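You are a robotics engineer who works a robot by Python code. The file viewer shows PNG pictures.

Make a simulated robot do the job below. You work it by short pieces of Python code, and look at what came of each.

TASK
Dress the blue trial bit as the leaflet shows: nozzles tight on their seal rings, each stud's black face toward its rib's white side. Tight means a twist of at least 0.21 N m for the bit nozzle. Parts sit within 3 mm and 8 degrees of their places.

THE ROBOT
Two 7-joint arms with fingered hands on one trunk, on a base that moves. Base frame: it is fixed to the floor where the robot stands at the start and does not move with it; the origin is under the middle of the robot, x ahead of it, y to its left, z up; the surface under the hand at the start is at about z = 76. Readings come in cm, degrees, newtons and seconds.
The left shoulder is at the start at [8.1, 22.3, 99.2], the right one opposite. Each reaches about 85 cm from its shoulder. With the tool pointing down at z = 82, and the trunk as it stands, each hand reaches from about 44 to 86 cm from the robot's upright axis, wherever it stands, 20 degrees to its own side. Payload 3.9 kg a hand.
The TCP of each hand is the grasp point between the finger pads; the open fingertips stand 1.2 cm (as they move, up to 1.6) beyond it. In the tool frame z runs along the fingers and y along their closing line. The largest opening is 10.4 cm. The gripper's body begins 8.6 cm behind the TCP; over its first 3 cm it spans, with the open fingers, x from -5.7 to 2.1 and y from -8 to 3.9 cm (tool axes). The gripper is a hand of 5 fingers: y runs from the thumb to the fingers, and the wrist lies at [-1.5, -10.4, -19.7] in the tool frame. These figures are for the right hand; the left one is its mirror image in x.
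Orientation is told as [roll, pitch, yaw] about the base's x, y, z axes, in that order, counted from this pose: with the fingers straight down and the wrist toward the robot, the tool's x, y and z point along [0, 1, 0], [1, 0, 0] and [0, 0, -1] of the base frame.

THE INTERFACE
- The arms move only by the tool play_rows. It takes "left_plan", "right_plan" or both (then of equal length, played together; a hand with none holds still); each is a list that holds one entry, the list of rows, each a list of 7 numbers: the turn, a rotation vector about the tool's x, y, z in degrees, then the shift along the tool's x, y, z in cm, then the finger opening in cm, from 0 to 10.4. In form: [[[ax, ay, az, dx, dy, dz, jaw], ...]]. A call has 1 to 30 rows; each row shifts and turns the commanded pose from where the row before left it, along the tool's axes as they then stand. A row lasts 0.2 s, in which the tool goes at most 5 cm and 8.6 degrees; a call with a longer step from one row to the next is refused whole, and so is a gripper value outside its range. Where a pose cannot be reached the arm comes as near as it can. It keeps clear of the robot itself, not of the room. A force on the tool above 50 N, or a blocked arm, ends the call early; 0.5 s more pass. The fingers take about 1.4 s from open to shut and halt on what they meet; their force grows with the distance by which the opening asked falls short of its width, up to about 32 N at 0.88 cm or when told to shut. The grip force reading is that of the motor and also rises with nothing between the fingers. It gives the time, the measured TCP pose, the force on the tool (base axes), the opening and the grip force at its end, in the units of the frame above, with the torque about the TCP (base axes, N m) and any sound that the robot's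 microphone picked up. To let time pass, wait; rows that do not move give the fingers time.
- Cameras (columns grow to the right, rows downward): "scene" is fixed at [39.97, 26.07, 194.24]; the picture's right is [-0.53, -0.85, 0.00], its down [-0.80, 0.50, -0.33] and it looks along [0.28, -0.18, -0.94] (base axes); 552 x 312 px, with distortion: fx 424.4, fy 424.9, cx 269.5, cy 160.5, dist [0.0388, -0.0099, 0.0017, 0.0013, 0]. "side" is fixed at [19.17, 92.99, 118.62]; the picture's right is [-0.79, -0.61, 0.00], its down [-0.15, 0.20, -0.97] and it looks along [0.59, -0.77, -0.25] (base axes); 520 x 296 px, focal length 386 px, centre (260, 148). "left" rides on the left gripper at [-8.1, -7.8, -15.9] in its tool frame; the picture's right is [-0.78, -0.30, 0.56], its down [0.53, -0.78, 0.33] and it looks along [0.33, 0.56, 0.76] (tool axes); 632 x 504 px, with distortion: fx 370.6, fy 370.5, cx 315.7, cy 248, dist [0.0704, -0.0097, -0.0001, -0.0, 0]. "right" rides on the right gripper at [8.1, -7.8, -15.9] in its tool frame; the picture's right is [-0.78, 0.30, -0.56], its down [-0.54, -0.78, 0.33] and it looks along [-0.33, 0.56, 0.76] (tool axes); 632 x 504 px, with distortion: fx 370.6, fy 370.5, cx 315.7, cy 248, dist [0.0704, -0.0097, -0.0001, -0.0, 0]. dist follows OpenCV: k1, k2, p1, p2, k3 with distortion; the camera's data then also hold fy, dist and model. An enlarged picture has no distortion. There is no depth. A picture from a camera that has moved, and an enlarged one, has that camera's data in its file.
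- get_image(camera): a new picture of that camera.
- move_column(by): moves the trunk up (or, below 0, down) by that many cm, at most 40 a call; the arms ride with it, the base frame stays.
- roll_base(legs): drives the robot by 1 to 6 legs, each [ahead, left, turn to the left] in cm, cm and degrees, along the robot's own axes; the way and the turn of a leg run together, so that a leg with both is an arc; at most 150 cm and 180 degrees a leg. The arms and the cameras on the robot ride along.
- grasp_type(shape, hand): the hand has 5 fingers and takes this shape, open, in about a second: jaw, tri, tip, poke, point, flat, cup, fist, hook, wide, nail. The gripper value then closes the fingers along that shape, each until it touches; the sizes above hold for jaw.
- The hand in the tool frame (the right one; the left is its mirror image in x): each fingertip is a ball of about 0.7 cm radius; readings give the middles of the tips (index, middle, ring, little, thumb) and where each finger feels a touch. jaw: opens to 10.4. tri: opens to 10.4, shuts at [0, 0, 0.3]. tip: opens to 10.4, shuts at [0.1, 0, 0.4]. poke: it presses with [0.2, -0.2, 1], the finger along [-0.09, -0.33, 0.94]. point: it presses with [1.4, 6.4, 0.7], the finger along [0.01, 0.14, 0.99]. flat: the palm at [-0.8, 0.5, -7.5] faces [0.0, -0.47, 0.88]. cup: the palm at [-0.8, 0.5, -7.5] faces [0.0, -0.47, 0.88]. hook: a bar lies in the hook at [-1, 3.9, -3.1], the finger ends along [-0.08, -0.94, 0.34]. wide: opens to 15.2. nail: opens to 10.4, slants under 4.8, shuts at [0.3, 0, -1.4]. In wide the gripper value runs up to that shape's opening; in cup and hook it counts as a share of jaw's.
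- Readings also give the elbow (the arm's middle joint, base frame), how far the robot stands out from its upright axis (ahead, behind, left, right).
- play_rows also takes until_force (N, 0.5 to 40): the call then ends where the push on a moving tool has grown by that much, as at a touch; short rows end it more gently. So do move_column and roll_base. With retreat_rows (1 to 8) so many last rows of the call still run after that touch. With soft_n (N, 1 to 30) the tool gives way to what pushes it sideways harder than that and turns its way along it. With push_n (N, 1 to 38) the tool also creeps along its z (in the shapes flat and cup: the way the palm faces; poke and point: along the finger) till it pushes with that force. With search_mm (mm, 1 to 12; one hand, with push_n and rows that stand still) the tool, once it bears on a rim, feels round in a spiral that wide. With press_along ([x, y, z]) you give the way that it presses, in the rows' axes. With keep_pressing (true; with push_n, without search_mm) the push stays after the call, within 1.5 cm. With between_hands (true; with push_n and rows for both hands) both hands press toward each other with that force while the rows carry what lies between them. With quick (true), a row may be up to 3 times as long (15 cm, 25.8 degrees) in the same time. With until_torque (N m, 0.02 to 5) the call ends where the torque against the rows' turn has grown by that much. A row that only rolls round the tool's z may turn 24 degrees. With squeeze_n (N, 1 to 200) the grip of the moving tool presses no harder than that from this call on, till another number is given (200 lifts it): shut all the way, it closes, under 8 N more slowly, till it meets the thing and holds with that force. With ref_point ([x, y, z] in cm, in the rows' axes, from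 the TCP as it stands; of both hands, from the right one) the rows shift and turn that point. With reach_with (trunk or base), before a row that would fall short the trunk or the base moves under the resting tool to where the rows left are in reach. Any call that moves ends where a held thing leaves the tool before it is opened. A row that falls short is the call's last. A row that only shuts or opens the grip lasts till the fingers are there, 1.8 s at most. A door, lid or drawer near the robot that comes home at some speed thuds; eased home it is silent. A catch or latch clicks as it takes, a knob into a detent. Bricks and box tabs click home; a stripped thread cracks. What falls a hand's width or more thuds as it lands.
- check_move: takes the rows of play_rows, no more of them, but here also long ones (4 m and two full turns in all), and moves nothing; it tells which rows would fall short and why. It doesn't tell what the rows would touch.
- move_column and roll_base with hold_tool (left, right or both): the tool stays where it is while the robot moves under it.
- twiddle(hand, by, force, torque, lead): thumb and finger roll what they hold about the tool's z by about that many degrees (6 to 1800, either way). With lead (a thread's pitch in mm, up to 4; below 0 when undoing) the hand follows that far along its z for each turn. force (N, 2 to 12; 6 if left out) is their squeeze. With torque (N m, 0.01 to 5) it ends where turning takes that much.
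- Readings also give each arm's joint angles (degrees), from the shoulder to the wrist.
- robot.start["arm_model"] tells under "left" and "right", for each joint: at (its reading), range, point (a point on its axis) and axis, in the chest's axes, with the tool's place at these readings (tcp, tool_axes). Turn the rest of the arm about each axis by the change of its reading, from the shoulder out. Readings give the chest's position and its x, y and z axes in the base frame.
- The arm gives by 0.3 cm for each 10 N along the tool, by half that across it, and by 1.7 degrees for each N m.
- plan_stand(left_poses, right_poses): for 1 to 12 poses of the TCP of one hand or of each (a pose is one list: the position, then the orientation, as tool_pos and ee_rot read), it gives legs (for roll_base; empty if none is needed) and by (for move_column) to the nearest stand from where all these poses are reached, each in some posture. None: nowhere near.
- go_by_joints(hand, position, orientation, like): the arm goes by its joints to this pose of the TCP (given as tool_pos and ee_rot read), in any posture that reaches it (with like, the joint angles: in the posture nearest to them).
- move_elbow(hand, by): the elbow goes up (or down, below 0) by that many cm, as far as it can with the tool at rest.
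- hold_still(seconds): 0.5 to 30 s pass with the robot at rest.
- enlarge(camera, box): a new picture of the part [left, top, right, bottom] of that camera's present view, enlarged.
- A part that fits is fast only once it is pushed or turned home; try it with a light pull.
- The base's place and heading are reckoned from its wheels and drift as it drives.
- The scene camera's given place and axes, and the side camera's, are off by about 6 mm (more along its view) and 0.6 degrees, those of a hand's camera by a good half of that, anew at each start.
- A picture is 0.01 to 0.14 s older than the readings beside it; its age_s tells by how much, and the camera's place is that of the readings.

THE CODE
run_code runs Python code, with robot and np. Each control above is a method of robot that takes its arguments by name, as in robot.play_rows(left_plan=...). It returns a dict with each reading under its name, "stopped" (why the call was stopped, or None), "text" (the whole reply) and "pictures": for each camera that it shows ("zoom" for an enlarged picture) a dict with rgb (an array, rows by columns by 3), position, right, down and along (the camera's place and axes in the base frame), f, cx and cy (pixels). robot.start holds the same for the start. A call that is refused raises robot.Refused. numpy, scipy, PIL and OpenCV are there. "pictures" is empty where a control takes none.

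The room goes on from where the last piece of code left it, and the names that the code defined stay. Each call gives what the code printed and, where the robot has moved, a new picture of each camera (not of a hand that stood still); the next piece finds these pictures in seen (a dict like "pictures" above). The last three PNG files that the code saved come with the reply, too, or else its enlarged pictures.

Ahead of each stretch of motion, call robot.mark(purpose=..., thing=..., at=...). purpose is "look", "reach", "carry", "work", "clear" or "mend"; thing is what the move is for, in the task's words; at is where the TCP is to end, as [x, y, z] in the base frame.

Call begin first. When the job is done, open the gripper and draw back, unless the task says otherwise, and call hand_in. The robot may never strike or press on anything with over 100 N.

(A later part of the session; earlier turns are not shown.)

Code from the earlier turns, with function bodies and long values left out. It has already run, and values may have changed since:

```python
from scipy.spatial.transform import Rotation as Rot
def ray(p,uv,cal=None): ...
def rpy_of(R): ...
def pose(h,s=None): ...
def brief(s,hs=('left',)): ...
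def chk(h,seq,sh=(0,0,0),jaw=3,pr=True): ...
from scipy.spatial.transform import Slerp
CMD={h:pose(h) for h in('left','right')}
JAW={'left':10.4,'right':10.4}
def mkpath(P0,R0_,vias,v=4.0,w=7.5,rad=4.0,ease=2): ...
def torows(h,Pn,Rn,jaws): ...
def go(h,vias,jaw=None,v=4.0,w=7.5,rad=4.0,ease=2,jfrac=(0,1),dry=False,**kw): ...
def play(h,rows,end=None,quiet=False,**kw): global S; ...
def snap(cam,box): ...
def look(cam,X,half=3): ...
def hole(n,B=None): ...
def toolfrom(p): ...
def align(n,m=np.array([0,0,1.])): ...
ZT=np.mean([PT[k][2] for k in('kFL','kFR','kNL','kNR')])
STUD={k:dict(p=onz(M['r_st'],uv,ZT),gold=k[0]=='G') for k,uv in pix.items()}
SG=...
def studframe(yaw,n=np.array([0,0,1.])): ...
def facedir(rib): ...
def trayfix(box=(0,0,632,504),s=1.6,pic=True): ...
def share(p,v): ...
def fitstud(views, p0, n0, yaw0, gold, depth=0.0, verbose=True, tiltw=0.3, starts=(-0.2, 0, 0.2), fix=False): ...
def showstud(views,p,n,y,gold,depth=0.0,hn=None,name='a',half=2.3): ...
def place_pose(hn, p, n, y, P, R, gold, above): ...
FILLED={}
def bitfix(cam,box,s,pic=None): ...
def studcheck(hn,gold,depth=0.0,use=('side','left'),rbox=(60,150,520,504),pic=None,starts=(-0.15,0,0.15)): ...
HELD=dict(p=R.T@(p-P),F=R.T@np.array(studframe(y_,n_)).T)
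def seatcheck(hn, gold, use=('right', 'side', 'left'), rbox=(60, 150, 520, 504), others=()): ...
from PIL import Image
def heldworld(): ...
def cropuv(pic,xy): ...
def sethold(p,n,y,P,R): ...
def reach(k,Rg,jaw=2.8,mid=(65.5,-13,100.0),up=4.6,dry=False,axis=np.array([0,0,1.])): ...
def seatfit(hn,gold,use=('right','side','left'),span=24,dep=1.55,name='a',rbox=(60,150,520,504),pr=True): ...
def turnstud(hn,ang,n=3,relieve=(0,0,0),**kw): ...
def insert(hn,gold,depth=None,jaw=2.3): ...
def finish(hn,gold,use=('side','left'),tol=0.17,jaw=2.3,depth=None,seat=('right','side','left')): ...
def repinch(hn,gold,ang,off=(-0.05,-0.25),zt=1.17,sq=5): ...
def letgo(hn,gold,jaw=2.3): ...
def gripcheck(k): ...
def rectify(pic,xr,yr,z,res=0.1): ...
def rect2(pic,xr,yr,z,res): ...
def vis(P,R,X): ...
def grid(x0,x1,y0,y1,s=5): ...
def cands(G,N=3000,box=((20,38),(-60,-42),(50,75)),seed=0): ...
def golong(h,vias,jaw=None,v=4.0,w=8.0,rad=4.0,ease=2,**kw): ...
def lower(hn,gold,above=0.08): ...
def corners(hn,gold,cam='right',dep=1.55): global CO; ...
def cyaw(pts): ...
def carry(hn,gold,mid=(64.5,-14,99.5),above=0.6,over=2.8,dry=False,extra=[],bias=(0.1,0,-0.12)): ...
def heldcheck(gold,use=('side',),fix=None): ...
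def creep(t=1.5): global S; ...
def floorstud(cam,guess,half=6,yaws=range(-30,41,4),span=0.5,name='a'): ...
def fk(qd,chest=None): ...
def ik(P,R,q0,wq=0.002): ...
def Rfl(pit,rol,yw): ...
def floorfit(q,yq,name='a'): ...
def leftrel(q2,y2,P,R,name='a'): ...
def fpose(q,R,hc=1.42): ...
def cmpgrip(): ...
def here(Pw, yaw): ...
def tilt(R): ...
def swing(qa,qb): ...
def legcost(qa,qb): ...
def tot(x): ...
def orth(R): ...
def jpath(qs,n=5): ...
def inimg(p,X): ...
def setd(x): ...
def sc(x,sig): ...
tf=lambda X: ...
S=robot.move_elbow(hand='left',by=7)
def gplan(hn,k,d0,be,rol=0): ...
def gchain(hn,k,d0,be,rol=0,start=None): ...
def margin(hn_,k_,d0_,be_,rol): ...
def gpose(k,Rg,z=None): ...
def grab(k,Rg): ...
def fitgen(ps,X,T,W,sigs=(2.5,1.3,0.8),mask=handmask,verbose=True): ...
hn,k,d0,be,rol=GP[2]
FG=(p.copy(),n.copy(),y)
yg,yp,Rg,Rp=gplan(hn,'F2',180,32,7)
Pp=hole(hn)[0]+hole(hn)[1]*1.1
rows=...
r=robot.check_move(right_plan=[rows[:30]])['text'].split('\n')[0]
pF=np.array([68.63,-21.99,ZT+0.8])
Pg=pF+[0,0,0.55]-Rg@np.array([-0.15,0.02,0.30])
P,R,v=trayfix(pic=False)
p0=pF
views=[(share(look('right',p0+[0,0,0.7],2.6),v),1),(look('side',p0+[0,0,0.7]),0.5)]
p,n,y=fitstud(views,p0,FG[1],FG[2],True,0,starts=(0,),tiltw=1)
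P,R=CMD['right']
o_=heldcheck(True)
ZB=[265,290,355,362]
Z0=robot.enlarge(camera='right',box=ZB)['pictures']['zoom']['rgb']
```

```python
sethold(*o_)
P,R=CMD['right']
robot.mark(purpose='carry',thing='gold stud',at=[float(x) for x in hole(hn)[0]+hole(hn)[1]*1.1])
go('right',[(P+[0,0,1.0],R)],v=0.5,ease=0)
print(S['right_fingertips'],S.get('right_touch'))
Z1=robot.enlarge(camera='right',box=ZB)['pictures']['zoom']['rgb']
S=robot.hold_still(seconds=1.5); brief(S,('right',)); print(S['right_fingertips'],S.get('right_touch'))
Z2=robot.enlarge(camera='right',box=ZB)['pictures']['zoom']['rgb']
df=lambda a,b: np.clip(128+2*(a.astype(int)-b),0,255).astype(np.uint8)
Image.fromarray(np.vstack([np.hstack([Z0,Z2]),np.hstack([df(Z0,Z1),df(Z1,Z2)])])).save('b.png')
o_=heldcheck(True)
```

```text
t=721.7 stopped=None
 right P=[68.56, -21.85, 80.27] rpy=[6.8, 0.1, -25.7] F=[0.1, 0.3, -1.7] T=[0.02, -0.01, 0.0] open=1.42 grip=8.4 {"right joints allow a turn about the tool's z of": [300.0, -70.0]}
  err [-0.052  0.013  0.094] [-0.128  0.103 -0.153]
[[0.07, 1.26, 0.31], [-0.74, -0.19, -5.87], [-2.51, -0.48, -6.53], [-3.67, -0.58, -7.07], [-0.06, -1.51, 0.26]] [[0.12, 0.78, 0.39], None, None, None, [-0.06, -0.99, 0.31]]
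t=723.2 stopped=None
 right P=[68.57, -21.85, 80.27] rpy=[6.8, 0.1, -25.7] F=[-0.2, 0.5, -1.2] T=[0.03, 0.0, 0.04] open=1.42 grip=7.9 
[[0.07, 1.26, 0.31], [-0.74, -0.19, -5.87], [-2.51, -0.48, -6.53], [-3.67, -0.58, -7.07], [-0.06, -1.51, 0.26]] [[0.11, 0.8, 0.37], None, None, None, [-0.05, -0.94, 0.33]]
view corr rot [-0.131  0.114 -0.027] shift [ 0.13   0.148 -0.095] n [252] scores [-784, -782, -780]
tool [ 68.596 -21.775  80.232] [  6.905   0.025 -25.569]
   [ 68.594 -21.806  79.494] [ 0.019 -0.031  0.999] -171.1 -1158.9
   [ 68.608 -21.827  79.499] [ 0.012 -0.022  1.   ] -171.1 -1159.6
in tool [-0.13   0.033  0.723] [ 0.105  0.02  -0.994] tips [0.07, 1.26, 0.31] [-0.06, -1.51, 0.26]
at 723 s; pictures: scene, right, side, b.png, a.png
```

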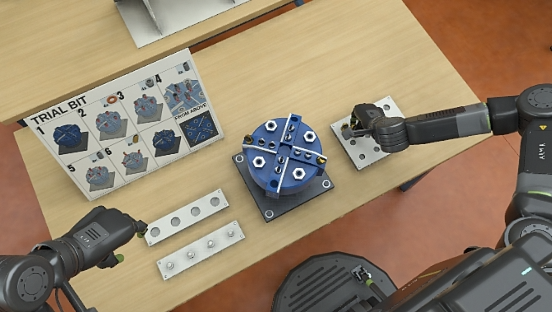

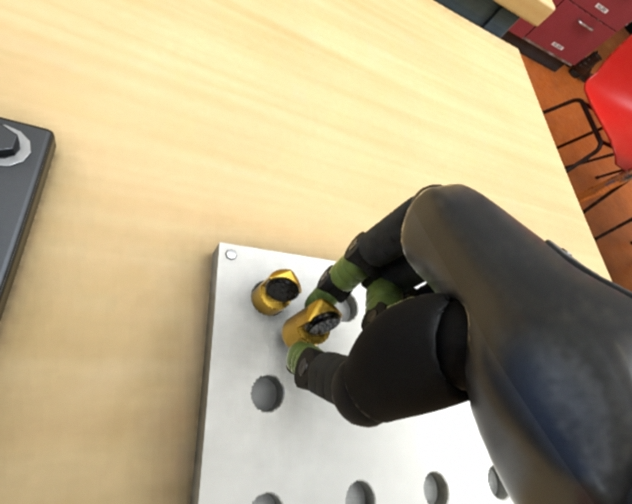

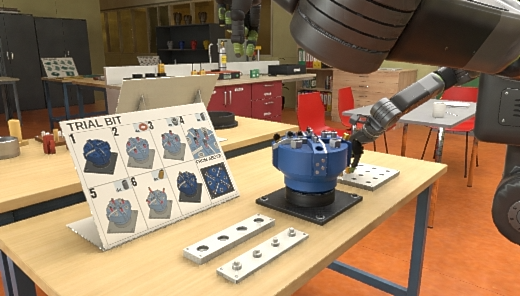

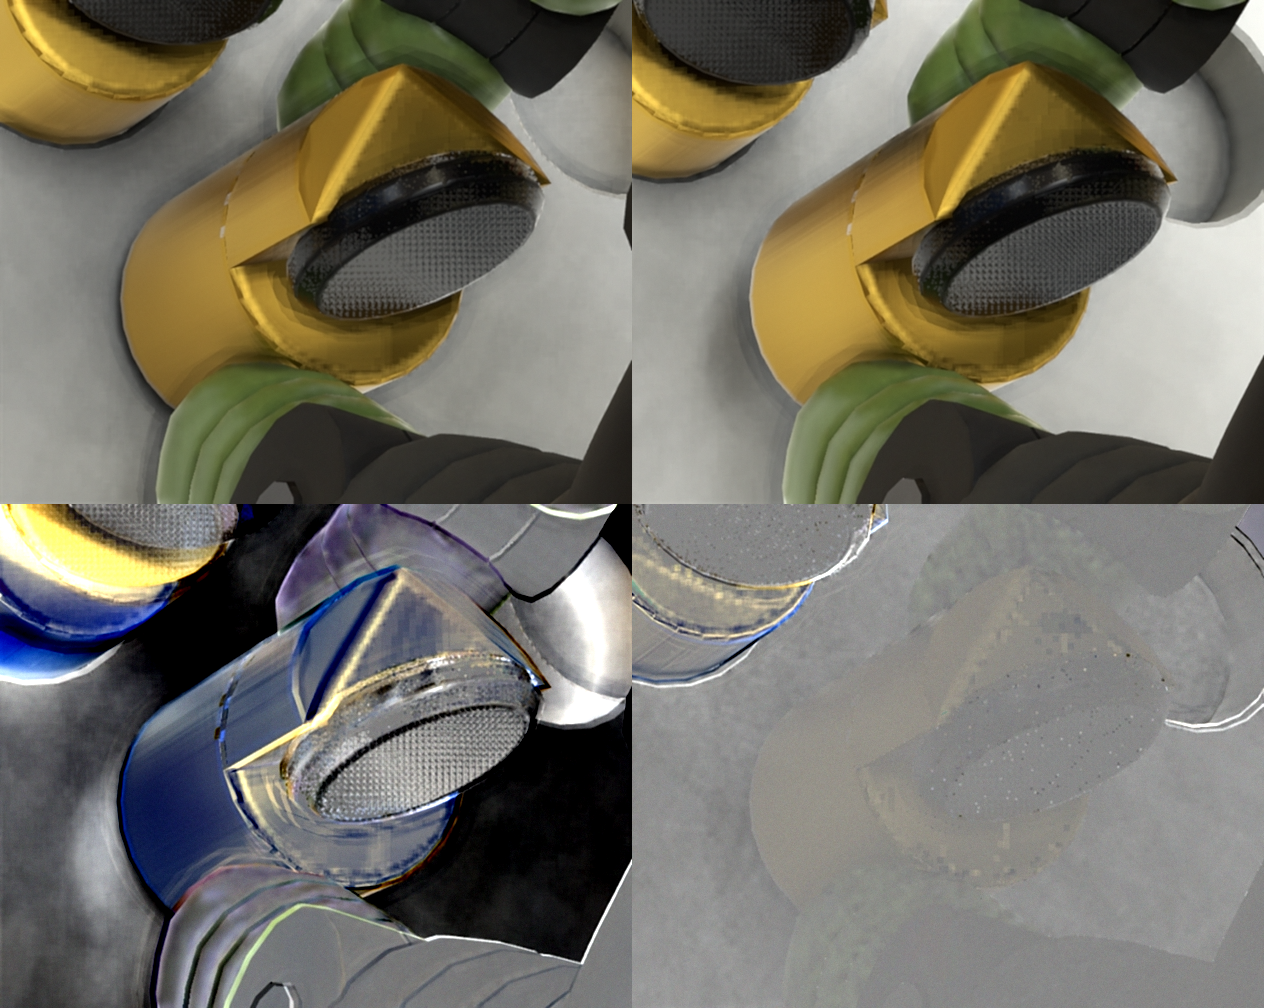

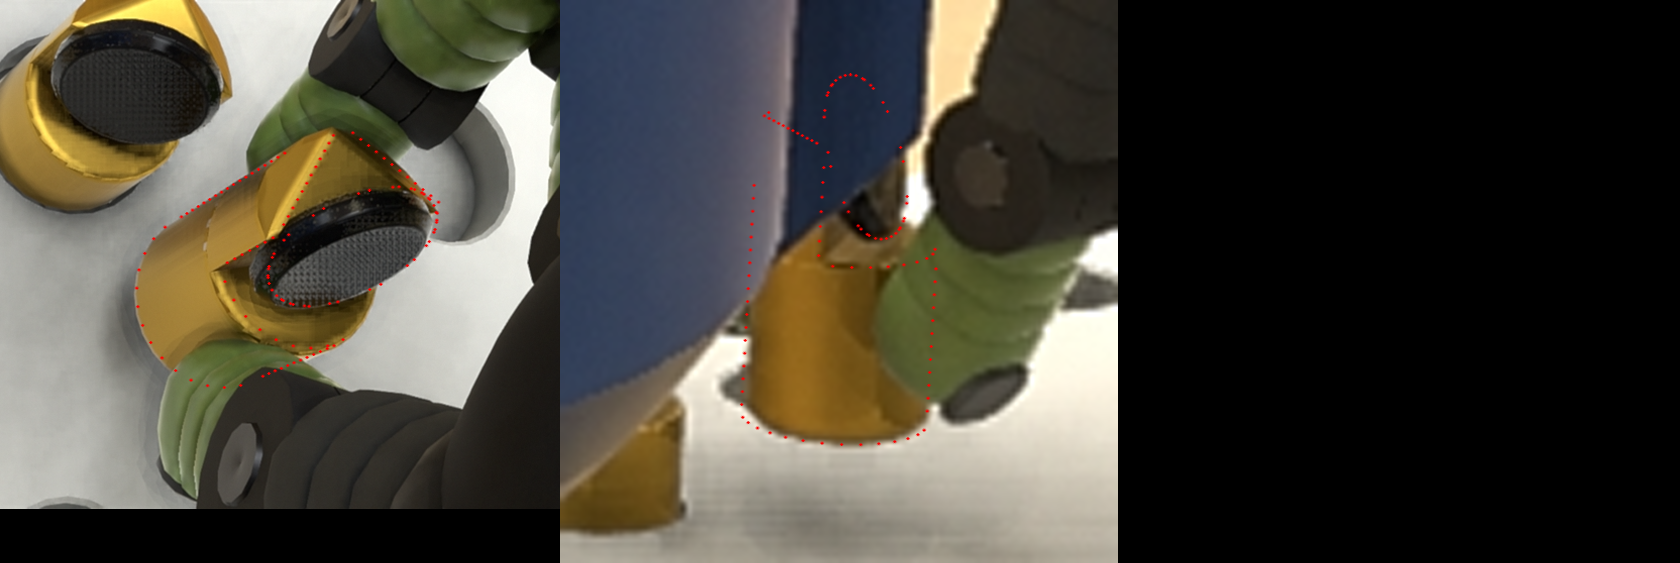

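```python
p,n,y,P,R=o_
P_,R_,v=trayfix(pic=False)
pic=share(snap('right',ZB),v); print(pic['rgb'].shape)
def yaw_from(pic,pts,p,n,gold=True):
    Q=[]
    for a in np.array(pts,float):
        t,d=ray(pic,a); Q.append(t+d*((p+n*SG[gold]['zc']-t)@n)/(d@n))
    m=(Q[0]+Q[1])/2; f=np.cross(Q[1]-Q[0],n); f*=np.sign(f@(m-Q[2])); g=m-Q[2]
    an=lambda f: np.degrees(np.arctan2(*(align(n)@f)[1::-1]))
    print('chord yaw',an(f).round(1),'len',np.linalg.norm(f).round(2),'apex yaw',an(g).round(1),np.linalg.norm(g).round(2),'mid off',m-p-n*SG[gold]['zc'])
yaw_from(pic,[(305,222),(545,180),(396,62)],p,n); print(y)
sethold(*o_)
p,n,y,P,R=heldworld(); Pp,Rp=place_pose(hn,p,n,y,P,R,True,0.6); print(Pp,rpy_of(Rp))
ex=[((63.0,1.0,102.0),Slerp([0,1],Rot.from_matrix([R,Rp]))(0.85).as_matrix())]
carry(hn,True,mid=(66.0,-15,100.5),over=4.0,extra=ex,dry=True)
```

```text
view corr rot [-0.063  0.084  0.026] shift [ 0.126  0.152 -0.08 ] n [250] scores [-782, -791, -787]
tool [ 68.592 -21.772  80.247] [  6.979   0.029 -25.515]
(504, 632, 3)
chord yaw -169.9 len 1.93 apex yaw -172.1 0.96 mid off [-0.053  0.115  0.003]
-171.08725615236227
[62.28   9.512 96.162] [-14.555 -14.594  10.321]
17 rows; every row is in reach
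at 723 s; pictures: scene, side, 2935_zoom.png, 2936_zoom.png, 2937_zoom.png
```

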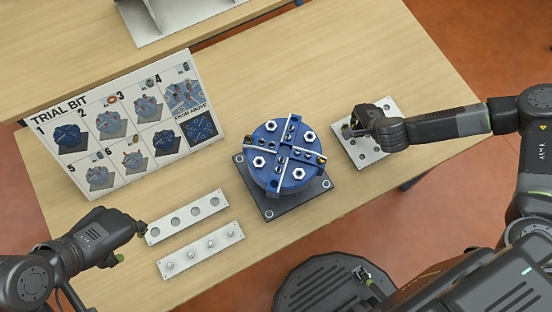

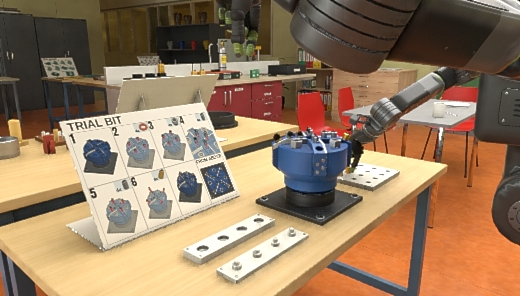

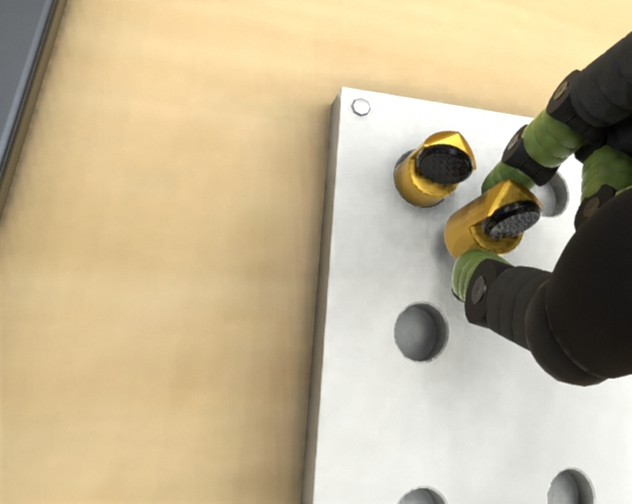

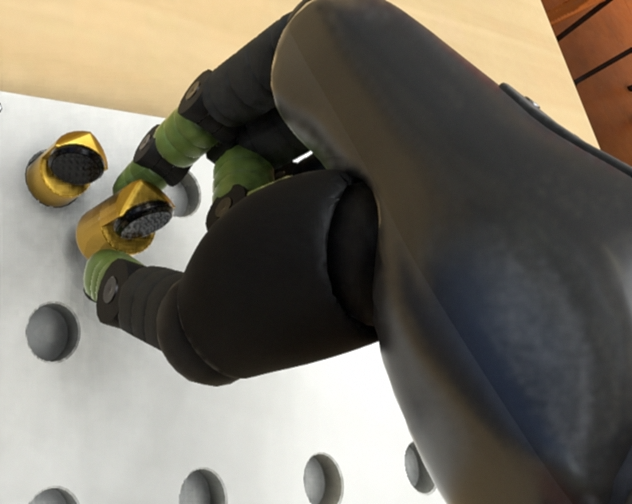

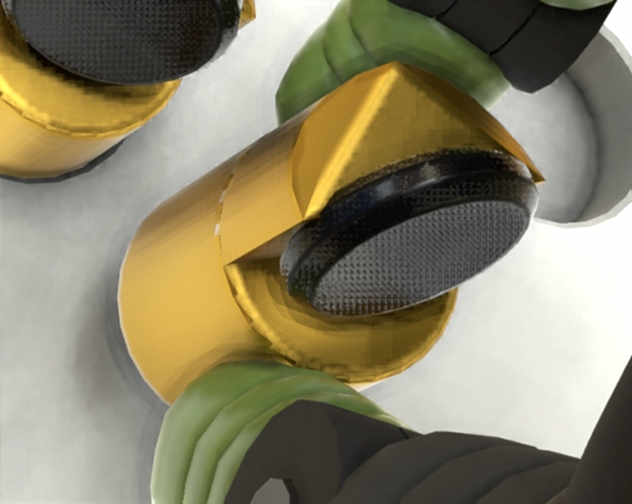

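```python
def carry(hn,gold,mid=(64.5,-14,99.5),above=0.6,over=2.8,dry=False,extra=[],bias=(0.1,0,-0.12),v=3.0):
    p,n,y,P,R=heldworld(); Pp,Rp=place_pose(hn,p,n,y,P,R,gold,above); ax=hole(hn)[1]
    P=pose('right')[0]+bias; cm=CMD['right']; CMD['right']=(P,R)
    Rm=Slerp([0,1],Rot.from_matrix([R,Rp]))(0.55).as_matrix()
    vias=[(P+[0,0,5],R),(mid,Rm)]+extra+[(Pp+ax*over,Rp),(Pp,Rp)]
    if dry: go('right',vias,v=v,w=6,rad=2.0,ease=4,dry=True); CMD['right']=cm; return
    robot.mark(purpose='carry',thing=('gold' if gold else 'grey')+' stud',at=[float(x) for x in Pp-ax*(above+0.5)])
    return go('right',vias,v=v,w=6,rad=2.0,ease=4)
carry(hn,True,mid=(66.0,-15,100.5),over=4.0,extra=ex,above=0.7)
if not S['stopped']:
    print(S.get('right_touch'))
    p,n,y,P,R=studcheck(hn,True,starts=(-0.1,0.1),pic='c')
```

```text
t=728.7 stopped=None
 right P=[62.32, 9.52, 96.45] rpy=[-14.4, -14.9, 10.0] F=[0.5, 0.9, -1.5] T=[-0.04, -0.02, 0.0] open=1.34 grip=8.6 {"right joints allow a turn about the tool's z of": [270.0, -80.0]}
  err [ 0.067 -0.023  0.197] [ 0.201 -0.275 -0.282]
[[0.06, 0.9, 0.51], None, None, None, [0.04, -1.04, 0.25]]
view corr rot [-0.031  0.01   0.067] shift [-0.191  0.031 -0.038] n [189] scores [-578, -576, -577]
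view corr rot [-0.086  0.032  0.01 ] shift [-0.02   0.124 -0.03 ] n [373] scores [-1401, -1407, -1397]
   [62.197  9.55  95.787] [-0.294  0.342  0.893] -136.9 -1737.0
   [62.226  9.507 95.724] [-0.292  0.344  0.892] -137.9 -1768.6
tool [62.064  9.707 96.31 ] [-14.26  -14.984  10.106] | tip lateral [-0.197  0.125 -0.102] height 0.95 tilt [-2.26  -1.116 -0.308] yaw err 0.4 | in tool [-0.072 -0.031  0.635] [ 0.152  0.012 -0.988]
at 729 s; pictures: scene, right, side, c.png, a.png
```

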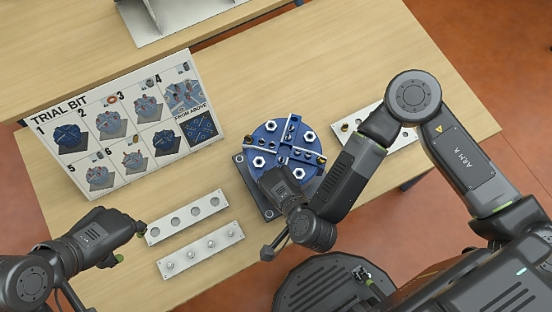

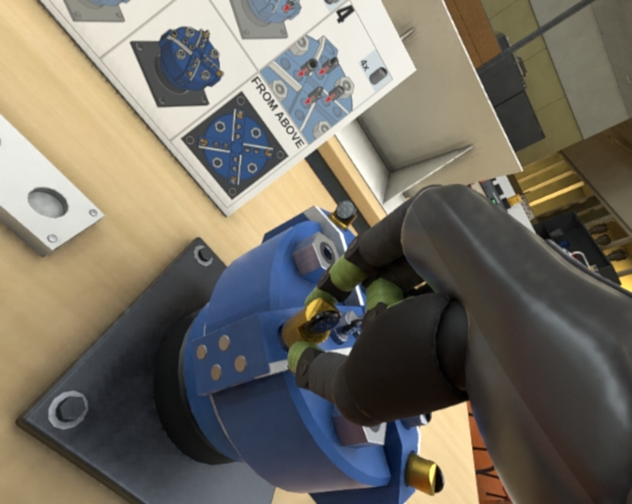

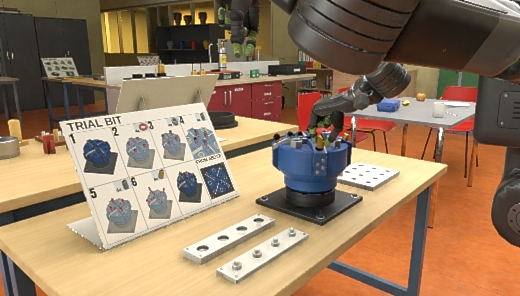

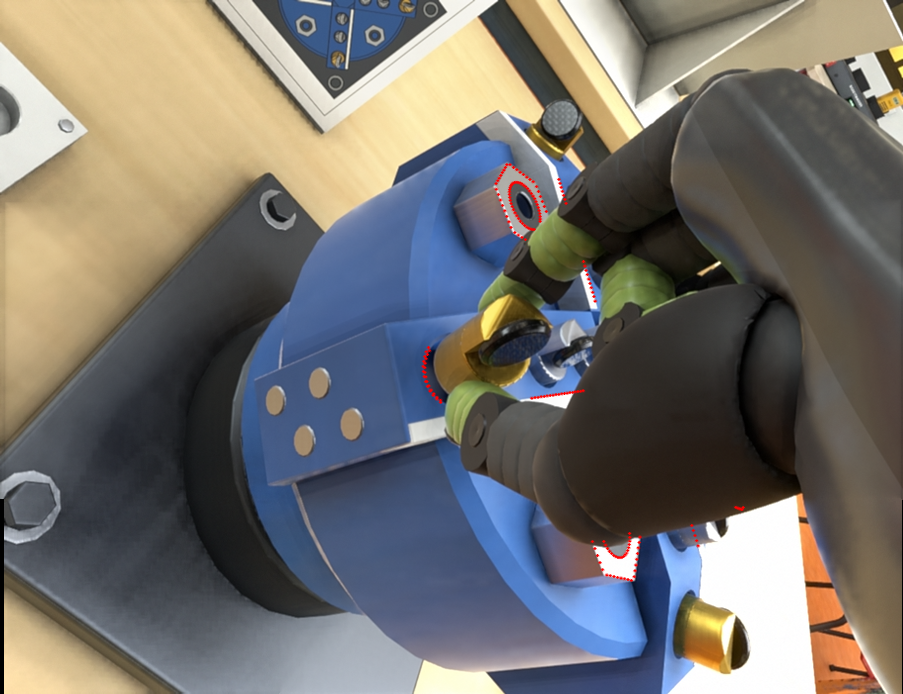

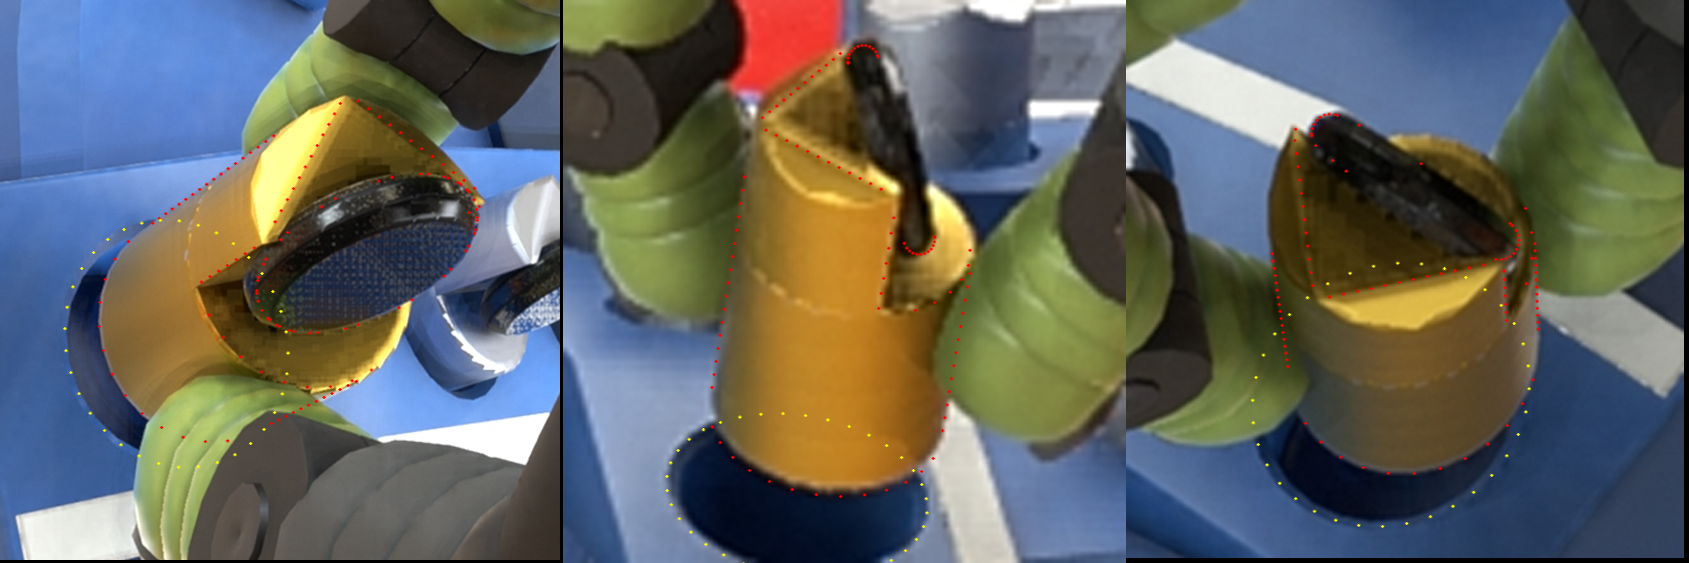

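```python
sethold(p,n,y,P,R)
lower(hn,True)
p,n,y,P,R=studcheck(hn,True,starts=(-0.1,0.1)); sethold(p,n,y,P,R)
c_,ax,*_=hole(hn)
for i in (0,4): print('tip bottom above rib',((P+R@np.array(S['right_fingertips'][i])-c_)@ax-0.7).round(2))
```

```text
t=729.9 stopped=None
 right P=[62.75, 8.89, 95.82] rpy=[-12.3, -14.3, 9.4] F=[0.7, -0.8, -1.8] T=[0.01, -0.01, 0.02] open=1.34 grip=8.0 {"right joints allow a turn about the tool's z of": [270.0, -80.0]}
  err [ 0.227 -0.372  0.173] [-0.619  0.009 -0.164]
view corr rot [-0.015 -0.02   0.102] shift [-0.058  0.068 -0.033] n [189] scores [-577, -574, -577]
view corr rot [-0.1   -0.025  0.074] shift [-0.071  0.099 -0.075] n [357] scores [-1343, -1334, -1345]
   [62.672  8.979 95.051] [-0.283  0.313  0.907] -139.1 -1818.5
   [62.671  8.978 95.048] [-0.282  0.312  0.907] -139.1 -1814.0
tool [62.558  9.096 95.616] [-12.148 -14.342   9.532] | tip lateral [-0.006 -0.101  0.032] height 0.05 tilt [-0.352 -0.431  0.039] yaw err -1.0 | in tool [-0.011 -0.05   0.586] [ 0.151  0.004 -0.989]
tip bottom above rib 0.45
tip bottom above rib 0.45
at 730 s; pictures: scene, right, side, a.png
```

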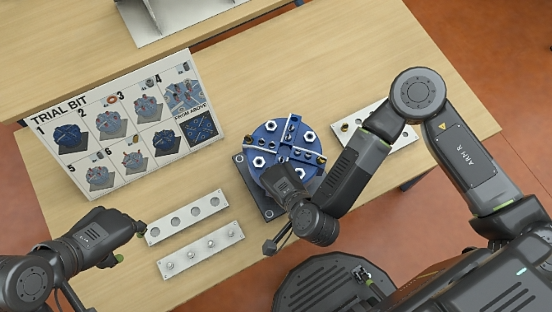

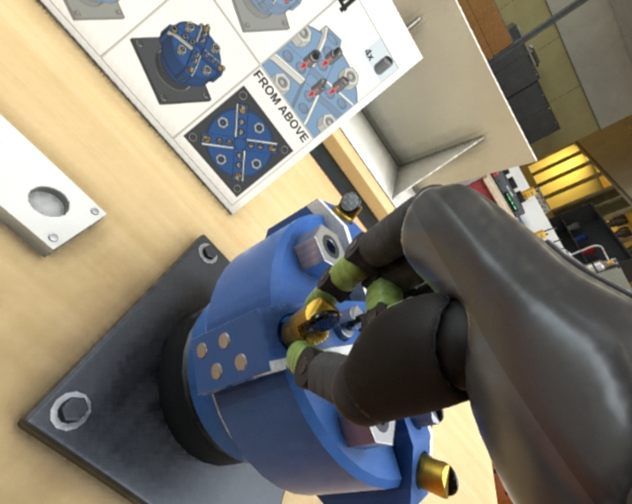

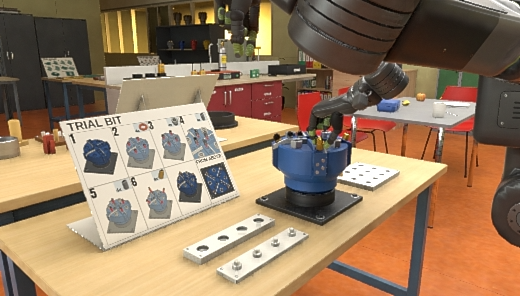

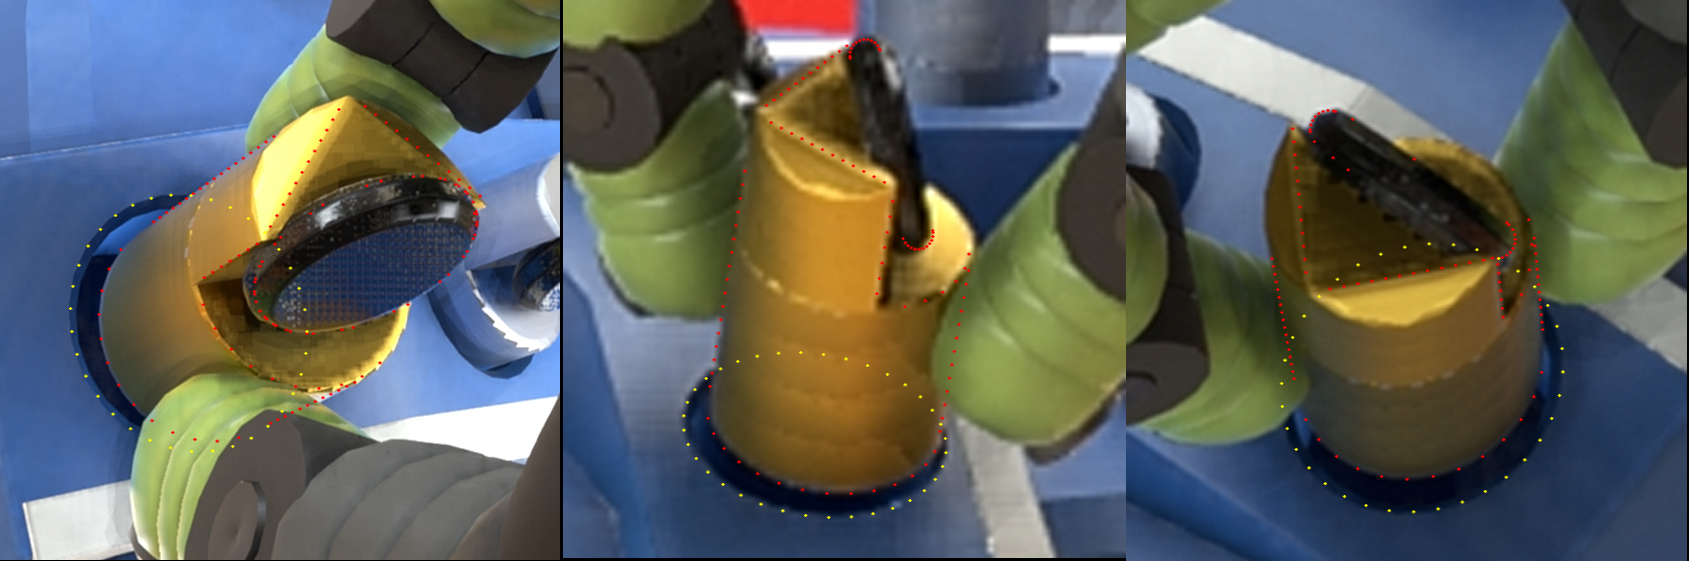

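```python
ok=insert(hn,True,depth=0.45,jaw=2.7); print(ok)
if ok:
    seatfit(hn,True,use=('right','side','left'),name='b')
    seatcheck(hn,True)
```

```text
t=731.5 stopped=None
 right P=[62.81, 8.89, 95.52] rpy=[-12.3, -14.4, 9.4] F=[0.4, 0.1, 0.9] T=[0.01, -0.06, -0.01] open=1.34 grip=8.2 {"right joints allow a turn about the tool's z of": [270.0, -80.0]}
t=733.0 stopped=None
 right P=[62.89, 8.87, 95.18] rpy=[-12.3, -14.3, 9.4] F=[0.1, -0.3, -0.1] T=[0.0, 0.03, -0.01] open=3.22 grip=0.0 {"right joints allow a turn about the tool's z of": [270.0, -80.0]}
True
view corr rot [-0.     0.019  0.04 ] shift [-0.039  0.111 -0.089] n [130] scores [-365, -365, -366]
view corr rot [-0.083  0.019  0.018] shift [-0.06   0.157  0.01 ] n [337] scores [-1304, -1308, -1295]
NL3 yaw err -15.0 per view [(np.float64(-5.0), 323, 18), (np.float64(-24.0), 355, 19), (np.float64(-12.0), 359, 20)] shifts [0.09, 0.12, 0.04]
view corr rot [-0.014  0.003  0.021] shift [-0.039  0.116 -0.091] n [125] scores [-364, -364, -364]
view corr rot [-0.079  0.036 -0.018] shift [-0.007  0.118 -0.028] n [333] scores [-1263, -1266, -1259]
   [62.872  8.957 94.184] [-0.331  0.394  0.857] -146.7 -1495.5
NL3 depth 0.8 (on axis 1.30) lateral [-0.001  0.071 -0.024] tilt [-5.477 -3.739 -0.398] yaw err -8.4
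at 733 s; pictures: scene, right, side, b.png, a.png
```

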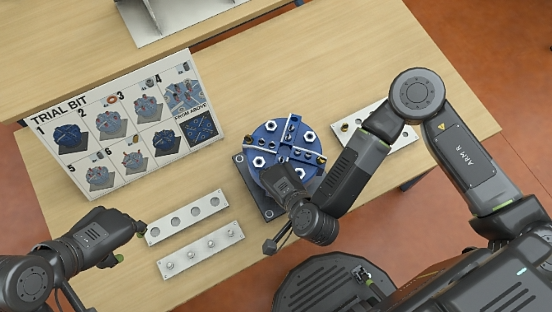

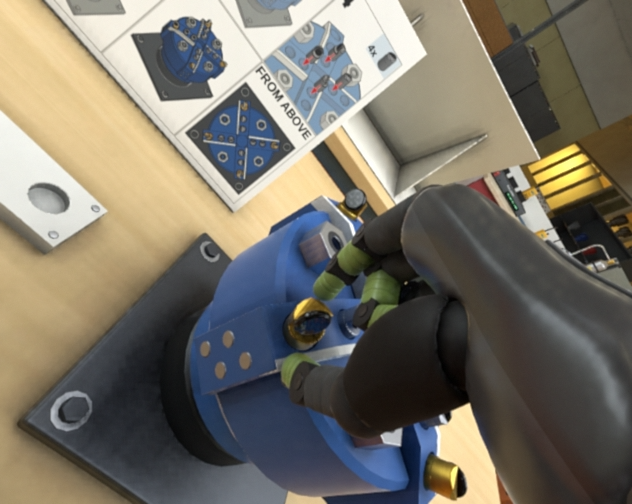

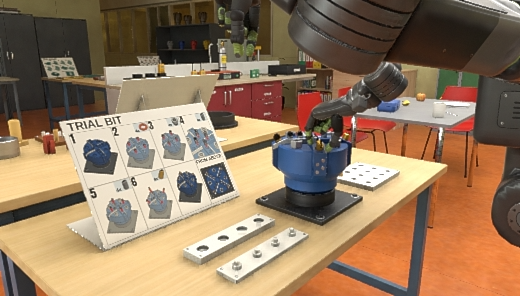

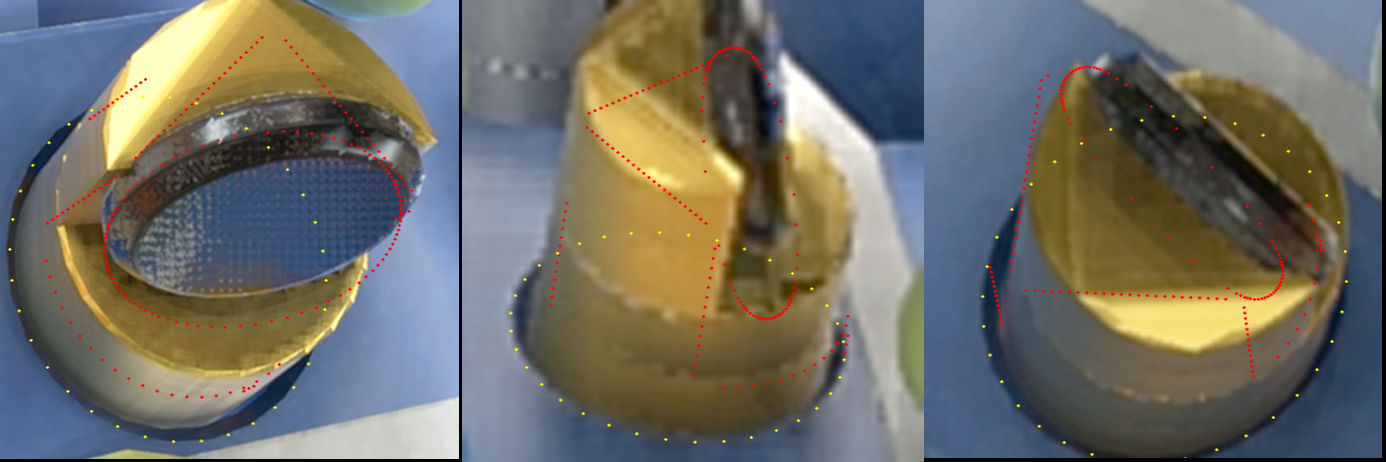

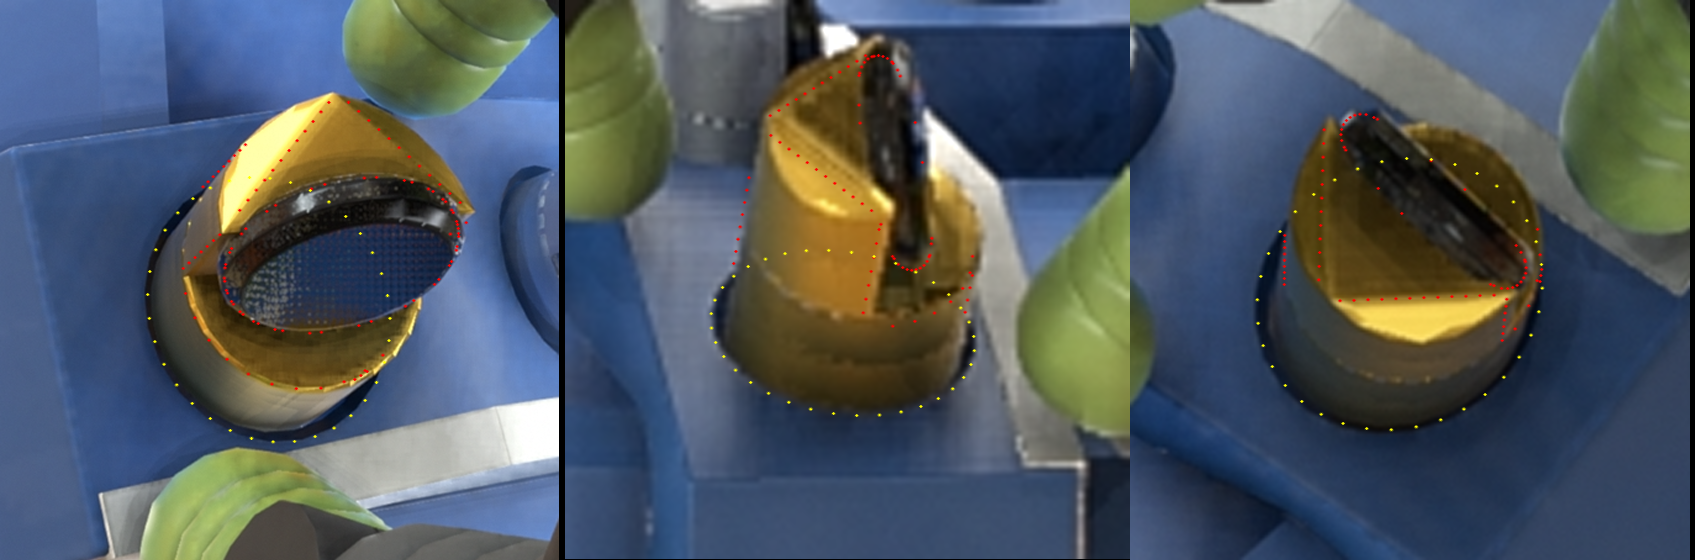

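```python
def stuckfit(dep,n0=None,y0=None,gold=True,use=('right','side','left'),tiltw=0.3):
    c_,ax,*_=hole(hn); X0=c_+ax*1.3; views=[]
    if 'right' in use:
        v=bitfix('right',(60,150,520,504),2); CMD['right']=toolfrom(v); views.append((share(look('right',X0,2.4),v),1))
    if 'side' in use: views.append((look('side',X0),1))
    if 'left' in use:
        vl=bitfix('left',[305,45,445,175],4.5); views.append((share(look('left',X0),vl),1))
    n0=ax if n0 is None else n0; p0=c_+n0*(0.8-dep)
    p,n,y=fitstud(views,p0,n0,y0,gold,dep,starts=(-0.1,0.1),tiltw=tiltw); showstud(views,p,n,y,gold,dep,hn)
    fd=np.radians(facedir(hn[:2])); f0=np.array([np.cos(fd),np.sin(fd),0]); tip=p+n*SG[gold]['lo']-c_; f=studframe(y,n)[0]
    yerr=np.degrees(np.arctan2(np.cross(f0,f)@ax,f0@f))
    print(hn,'depth',round(-tip@ax,2),'lateral',tip-ax*(tip@ax),'tilt',np.degrees(np.cross(ax,n)),'yaw err',round(yerr,1)); FILLED[hn]=(p,n,y); return p,n,y,yerr
p,n,y=FILLED[hn]
p,n,y,ye=stuckfit(0.8,n,y)
c_,ax,*_=hole(hn); P,R=CMD['right']; print(P,rpy_of(R),'tcp above mouth',(P-c_)@ax,'stud in tool',R.T@(p-P),R.T@n)
for be in (0,-9,5,10):
    _,_,_,Rq=gplan(hn,'G2',180,be,0); print(be,rpy_of(Rq)); chk('right',[(c_+ax*2.3,Rq),(c_+ax*1.4,Rq)])
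```

```text
view corr rot [0.007 0.015 0.031] shift [-0.04   0.114 -0.088] n [125] scores [-361, -360, -361]
view corr rot [-0.094  0.082  0.023] shift [-0.017  0.122 -0.023] n [336] scores [-1297, -1289, -1290]
   [62.888  8.904 94.249] [-0.343  0.424  0.839] -145.8 -1752.1
   [62.886  8.908 94.254] [-0.344  0.423  0.838] -145.7 -1748.7
NL3 depth 0.76 lateral [ 0.035 -0.018  0.017] tilt [-7.342 -4.611 -0.669] yaw err -7.4
[62.731  9.001 95.042] [-12.144 -14.347   9.378] tcp above mouth 0.8311081060294742 stud in tool [ 0.05  -0.062  0.811] [ 0.278 -0.053 -0.959]
0 [-24.399   0.     41.923]
   every row is in reach
-9 [-24.133   3.705  50.131]
   every row is in reach
5 [-24.317  -2.063  37.367]
   every row is in reach
10 [-24.071  -4.114  32.8  ]
   every row is in reach
at 733 s; pictures: scene, side, a.png
```

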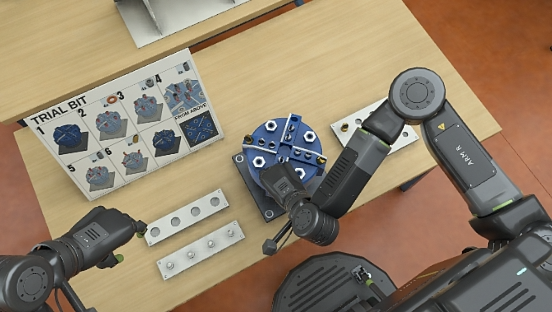

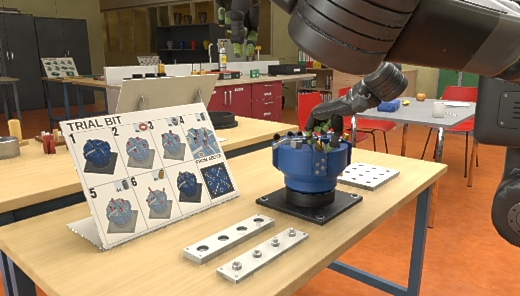

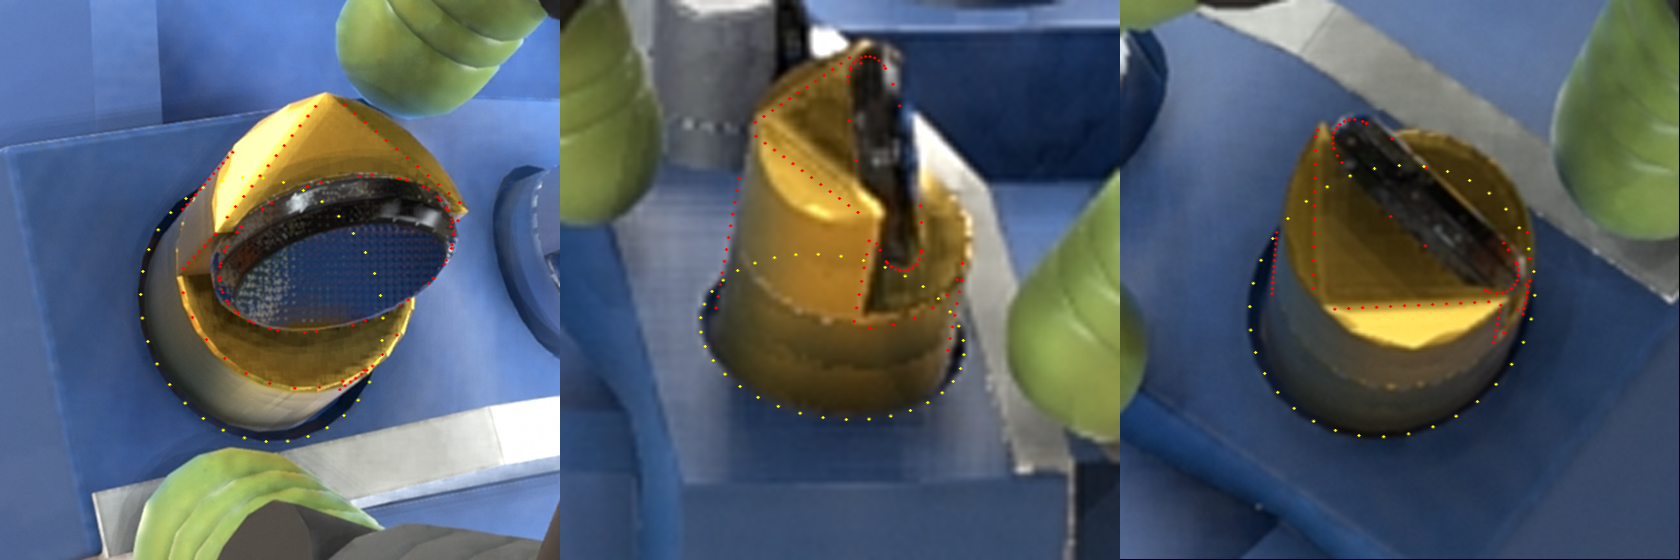

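```python
c_,ax,*_=hole(hn); p,n,y=FILLED[hn]
_,_,_,R1=gplan(hn,'G2',180,7.5,0)
A=p+n*((1.95-(p-c_)@ax)/(n@ax))       # the stud's axis at pinch height
P1=A-R1@np.array([-0.08,-0.25,0.40]); print(A,A-c_-ax*((A-c_)@ax),P1,(P1-c_)@ax)
P,R=CMD['right']
robot.mark(purpose='mend',thing='gold stud',at=[float(x) for x in c_+ax*1.5])
go('right',[(P+ax*0.8,Slerp([0,1],Rot.from_matrix([R,R1]))(0.35).as_matrix()),(P1,R1)],v=1.0,w=6,rad=0.3,ease=1,until_force=4)
p,n,y,ye=stuckfit(0.68,n,y)
P,R=CMD['right']; A=p+n*((1.95-(p-c_)@ax)/(n@ax)); print(P,rpy_of(R),'axis in tool',R.T@(A-P))
```

```text
[62.224  9.724 95.874] [-0.156  0.31  -0.152] [62.278 10.051 96.219] 2.3500000000000028
t=734.6 stopped=None
 right P=[62.45, 9.88, 96.52] rpy=[-24.3, -3.1, 35.3] F=[-0.2, 0.7, -0.3] T=[-0.02, 0.02, 0.03] open=2.83 grip=0.0 {"right joints allow a turn about the tool's z of": [90.0, -50.0]}
  err [ 0.172 -0.171  0.301] [-0.065 -0.057  0.209]
view corr rot [ 0.2    0.041 -0.255] shift [-0.226  0.036 -0.089] n [257] scores [-730, -740, -742]
view corr rot [-0.054 -0.039 -0.017] shift [-0.032  0.106 -0.023] n [260] scores [-1050, -1046, -1047]
   [62.883  8.857 94.24 ] [-0.337  0.433  0.836] -145.6 -1887.7
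   [62.884  8.86  94.242] [-0.338  0.432  0.836] -145.4 -1882.8
NL3 depth 0.78 lateral [ 0.02  -0.066  0.029] tilt [-7.888 -4.364 -0.918] yaw err -7.1
[62.249  9.916 96.171] [-24.035  -3.429  35.019] axis in tool [-0.027 -0.159  0.322]
at 735 s; pictures: scene, right, side, a.png
```

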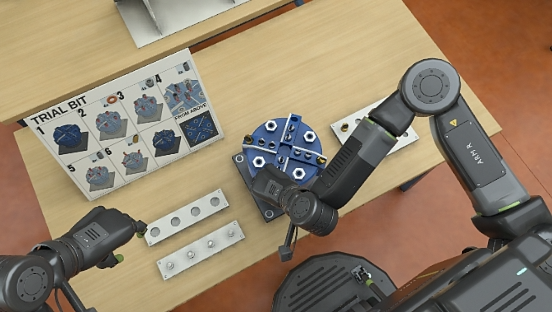

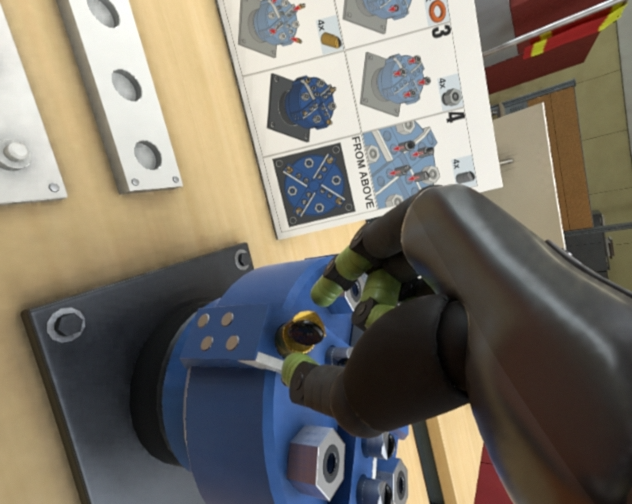

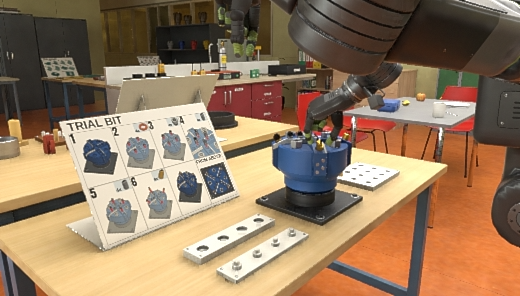

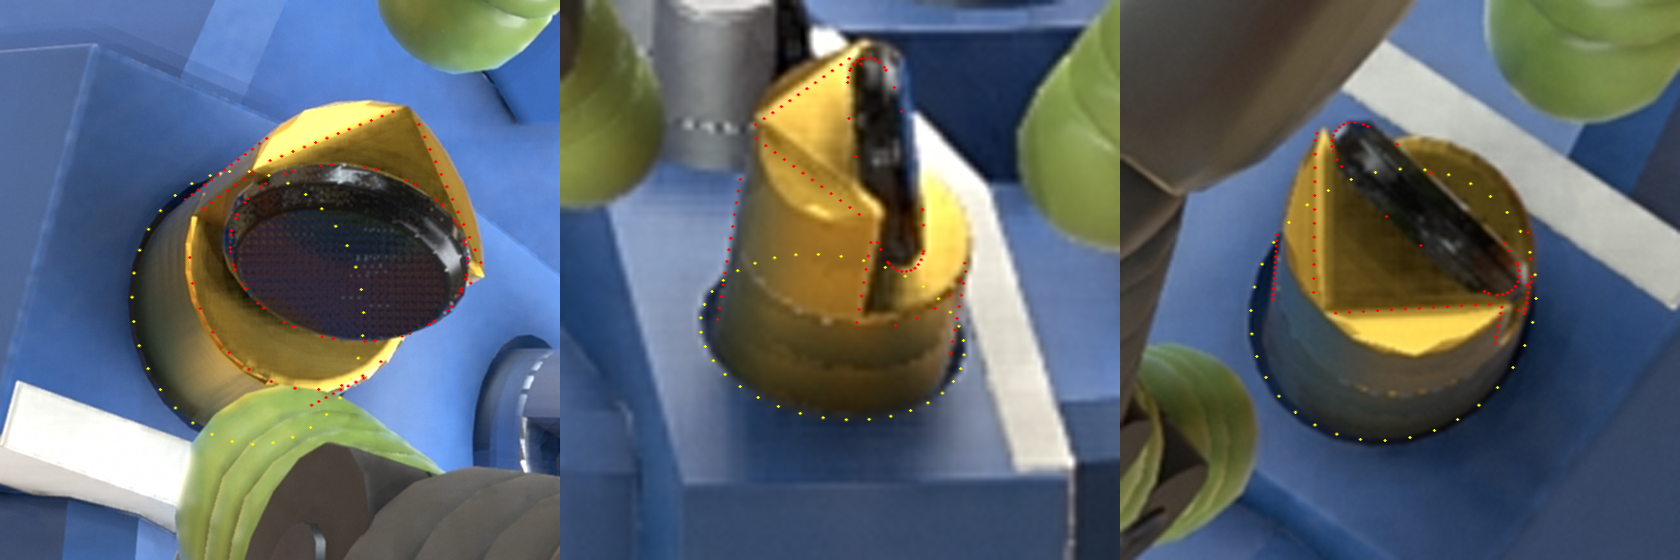

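```python
P,R=CMD['right']
play('right',[[0,0,0,0.04,0.08,0,JAW['right']]]+[[0]*7]*2,squeeze_n=6)
print(S.get('right_touch'))
p,n,y,ye=stuckfit(0.72,n,y)
P,R=CMD['right']; A=p+n*((1.95-(p-c_)@ax)/(n@ax)); print(P,rpy_of(R),'axis in tool',R.T@(A-P),'A off axis',A-c_-ax*((A-c_)@ax))
```

```text
t=736.6 stopped=None
 right P=[62.39, 9.97, 96.33] rpy=[-24.2, -3.3, 35.2] F=[1.0, 0.0, 0.4] T=[0.03, -0.02, 0.03] open=0.98 grip=5.9 {"right joints allow a turn about the tool's z of": [90.0, -50.0]}
[[0.07, 0.49, 0.42], None, None, None, [0.03, -0.84, 0.34]]
view corr rot [-0.033 -0.029 -0.014] shift [-0.124  0.041 -0.117] n [250] scores [-778, -774, -778]
view corr rot [-0.084 -0.033  0.001] shift [-0.032  0.106 -0.06 ] n [275] scores [-1047, -1051, -1046]
   [62.834  8.883 94.338] [-0.386  0.399  0.832] -144.3 -1554.6
   [62.897  8.723 94.382] [-0.404  0.445  0.799] -143.9 -1465.9
NL3 depth 0.66 lateral [ 0.041 -0.047  0.028] tilt [-6.171 -6.98   0.486] yaw err -6.3
[62.299 10.042 96.138] [-24.106  -3.306  35.198] axis in tool [-0.122 -0.403  0.316] A off axis [-0.26   0.207 -0.148]
at 737 s; pictures: scene, right, side, a.png
```

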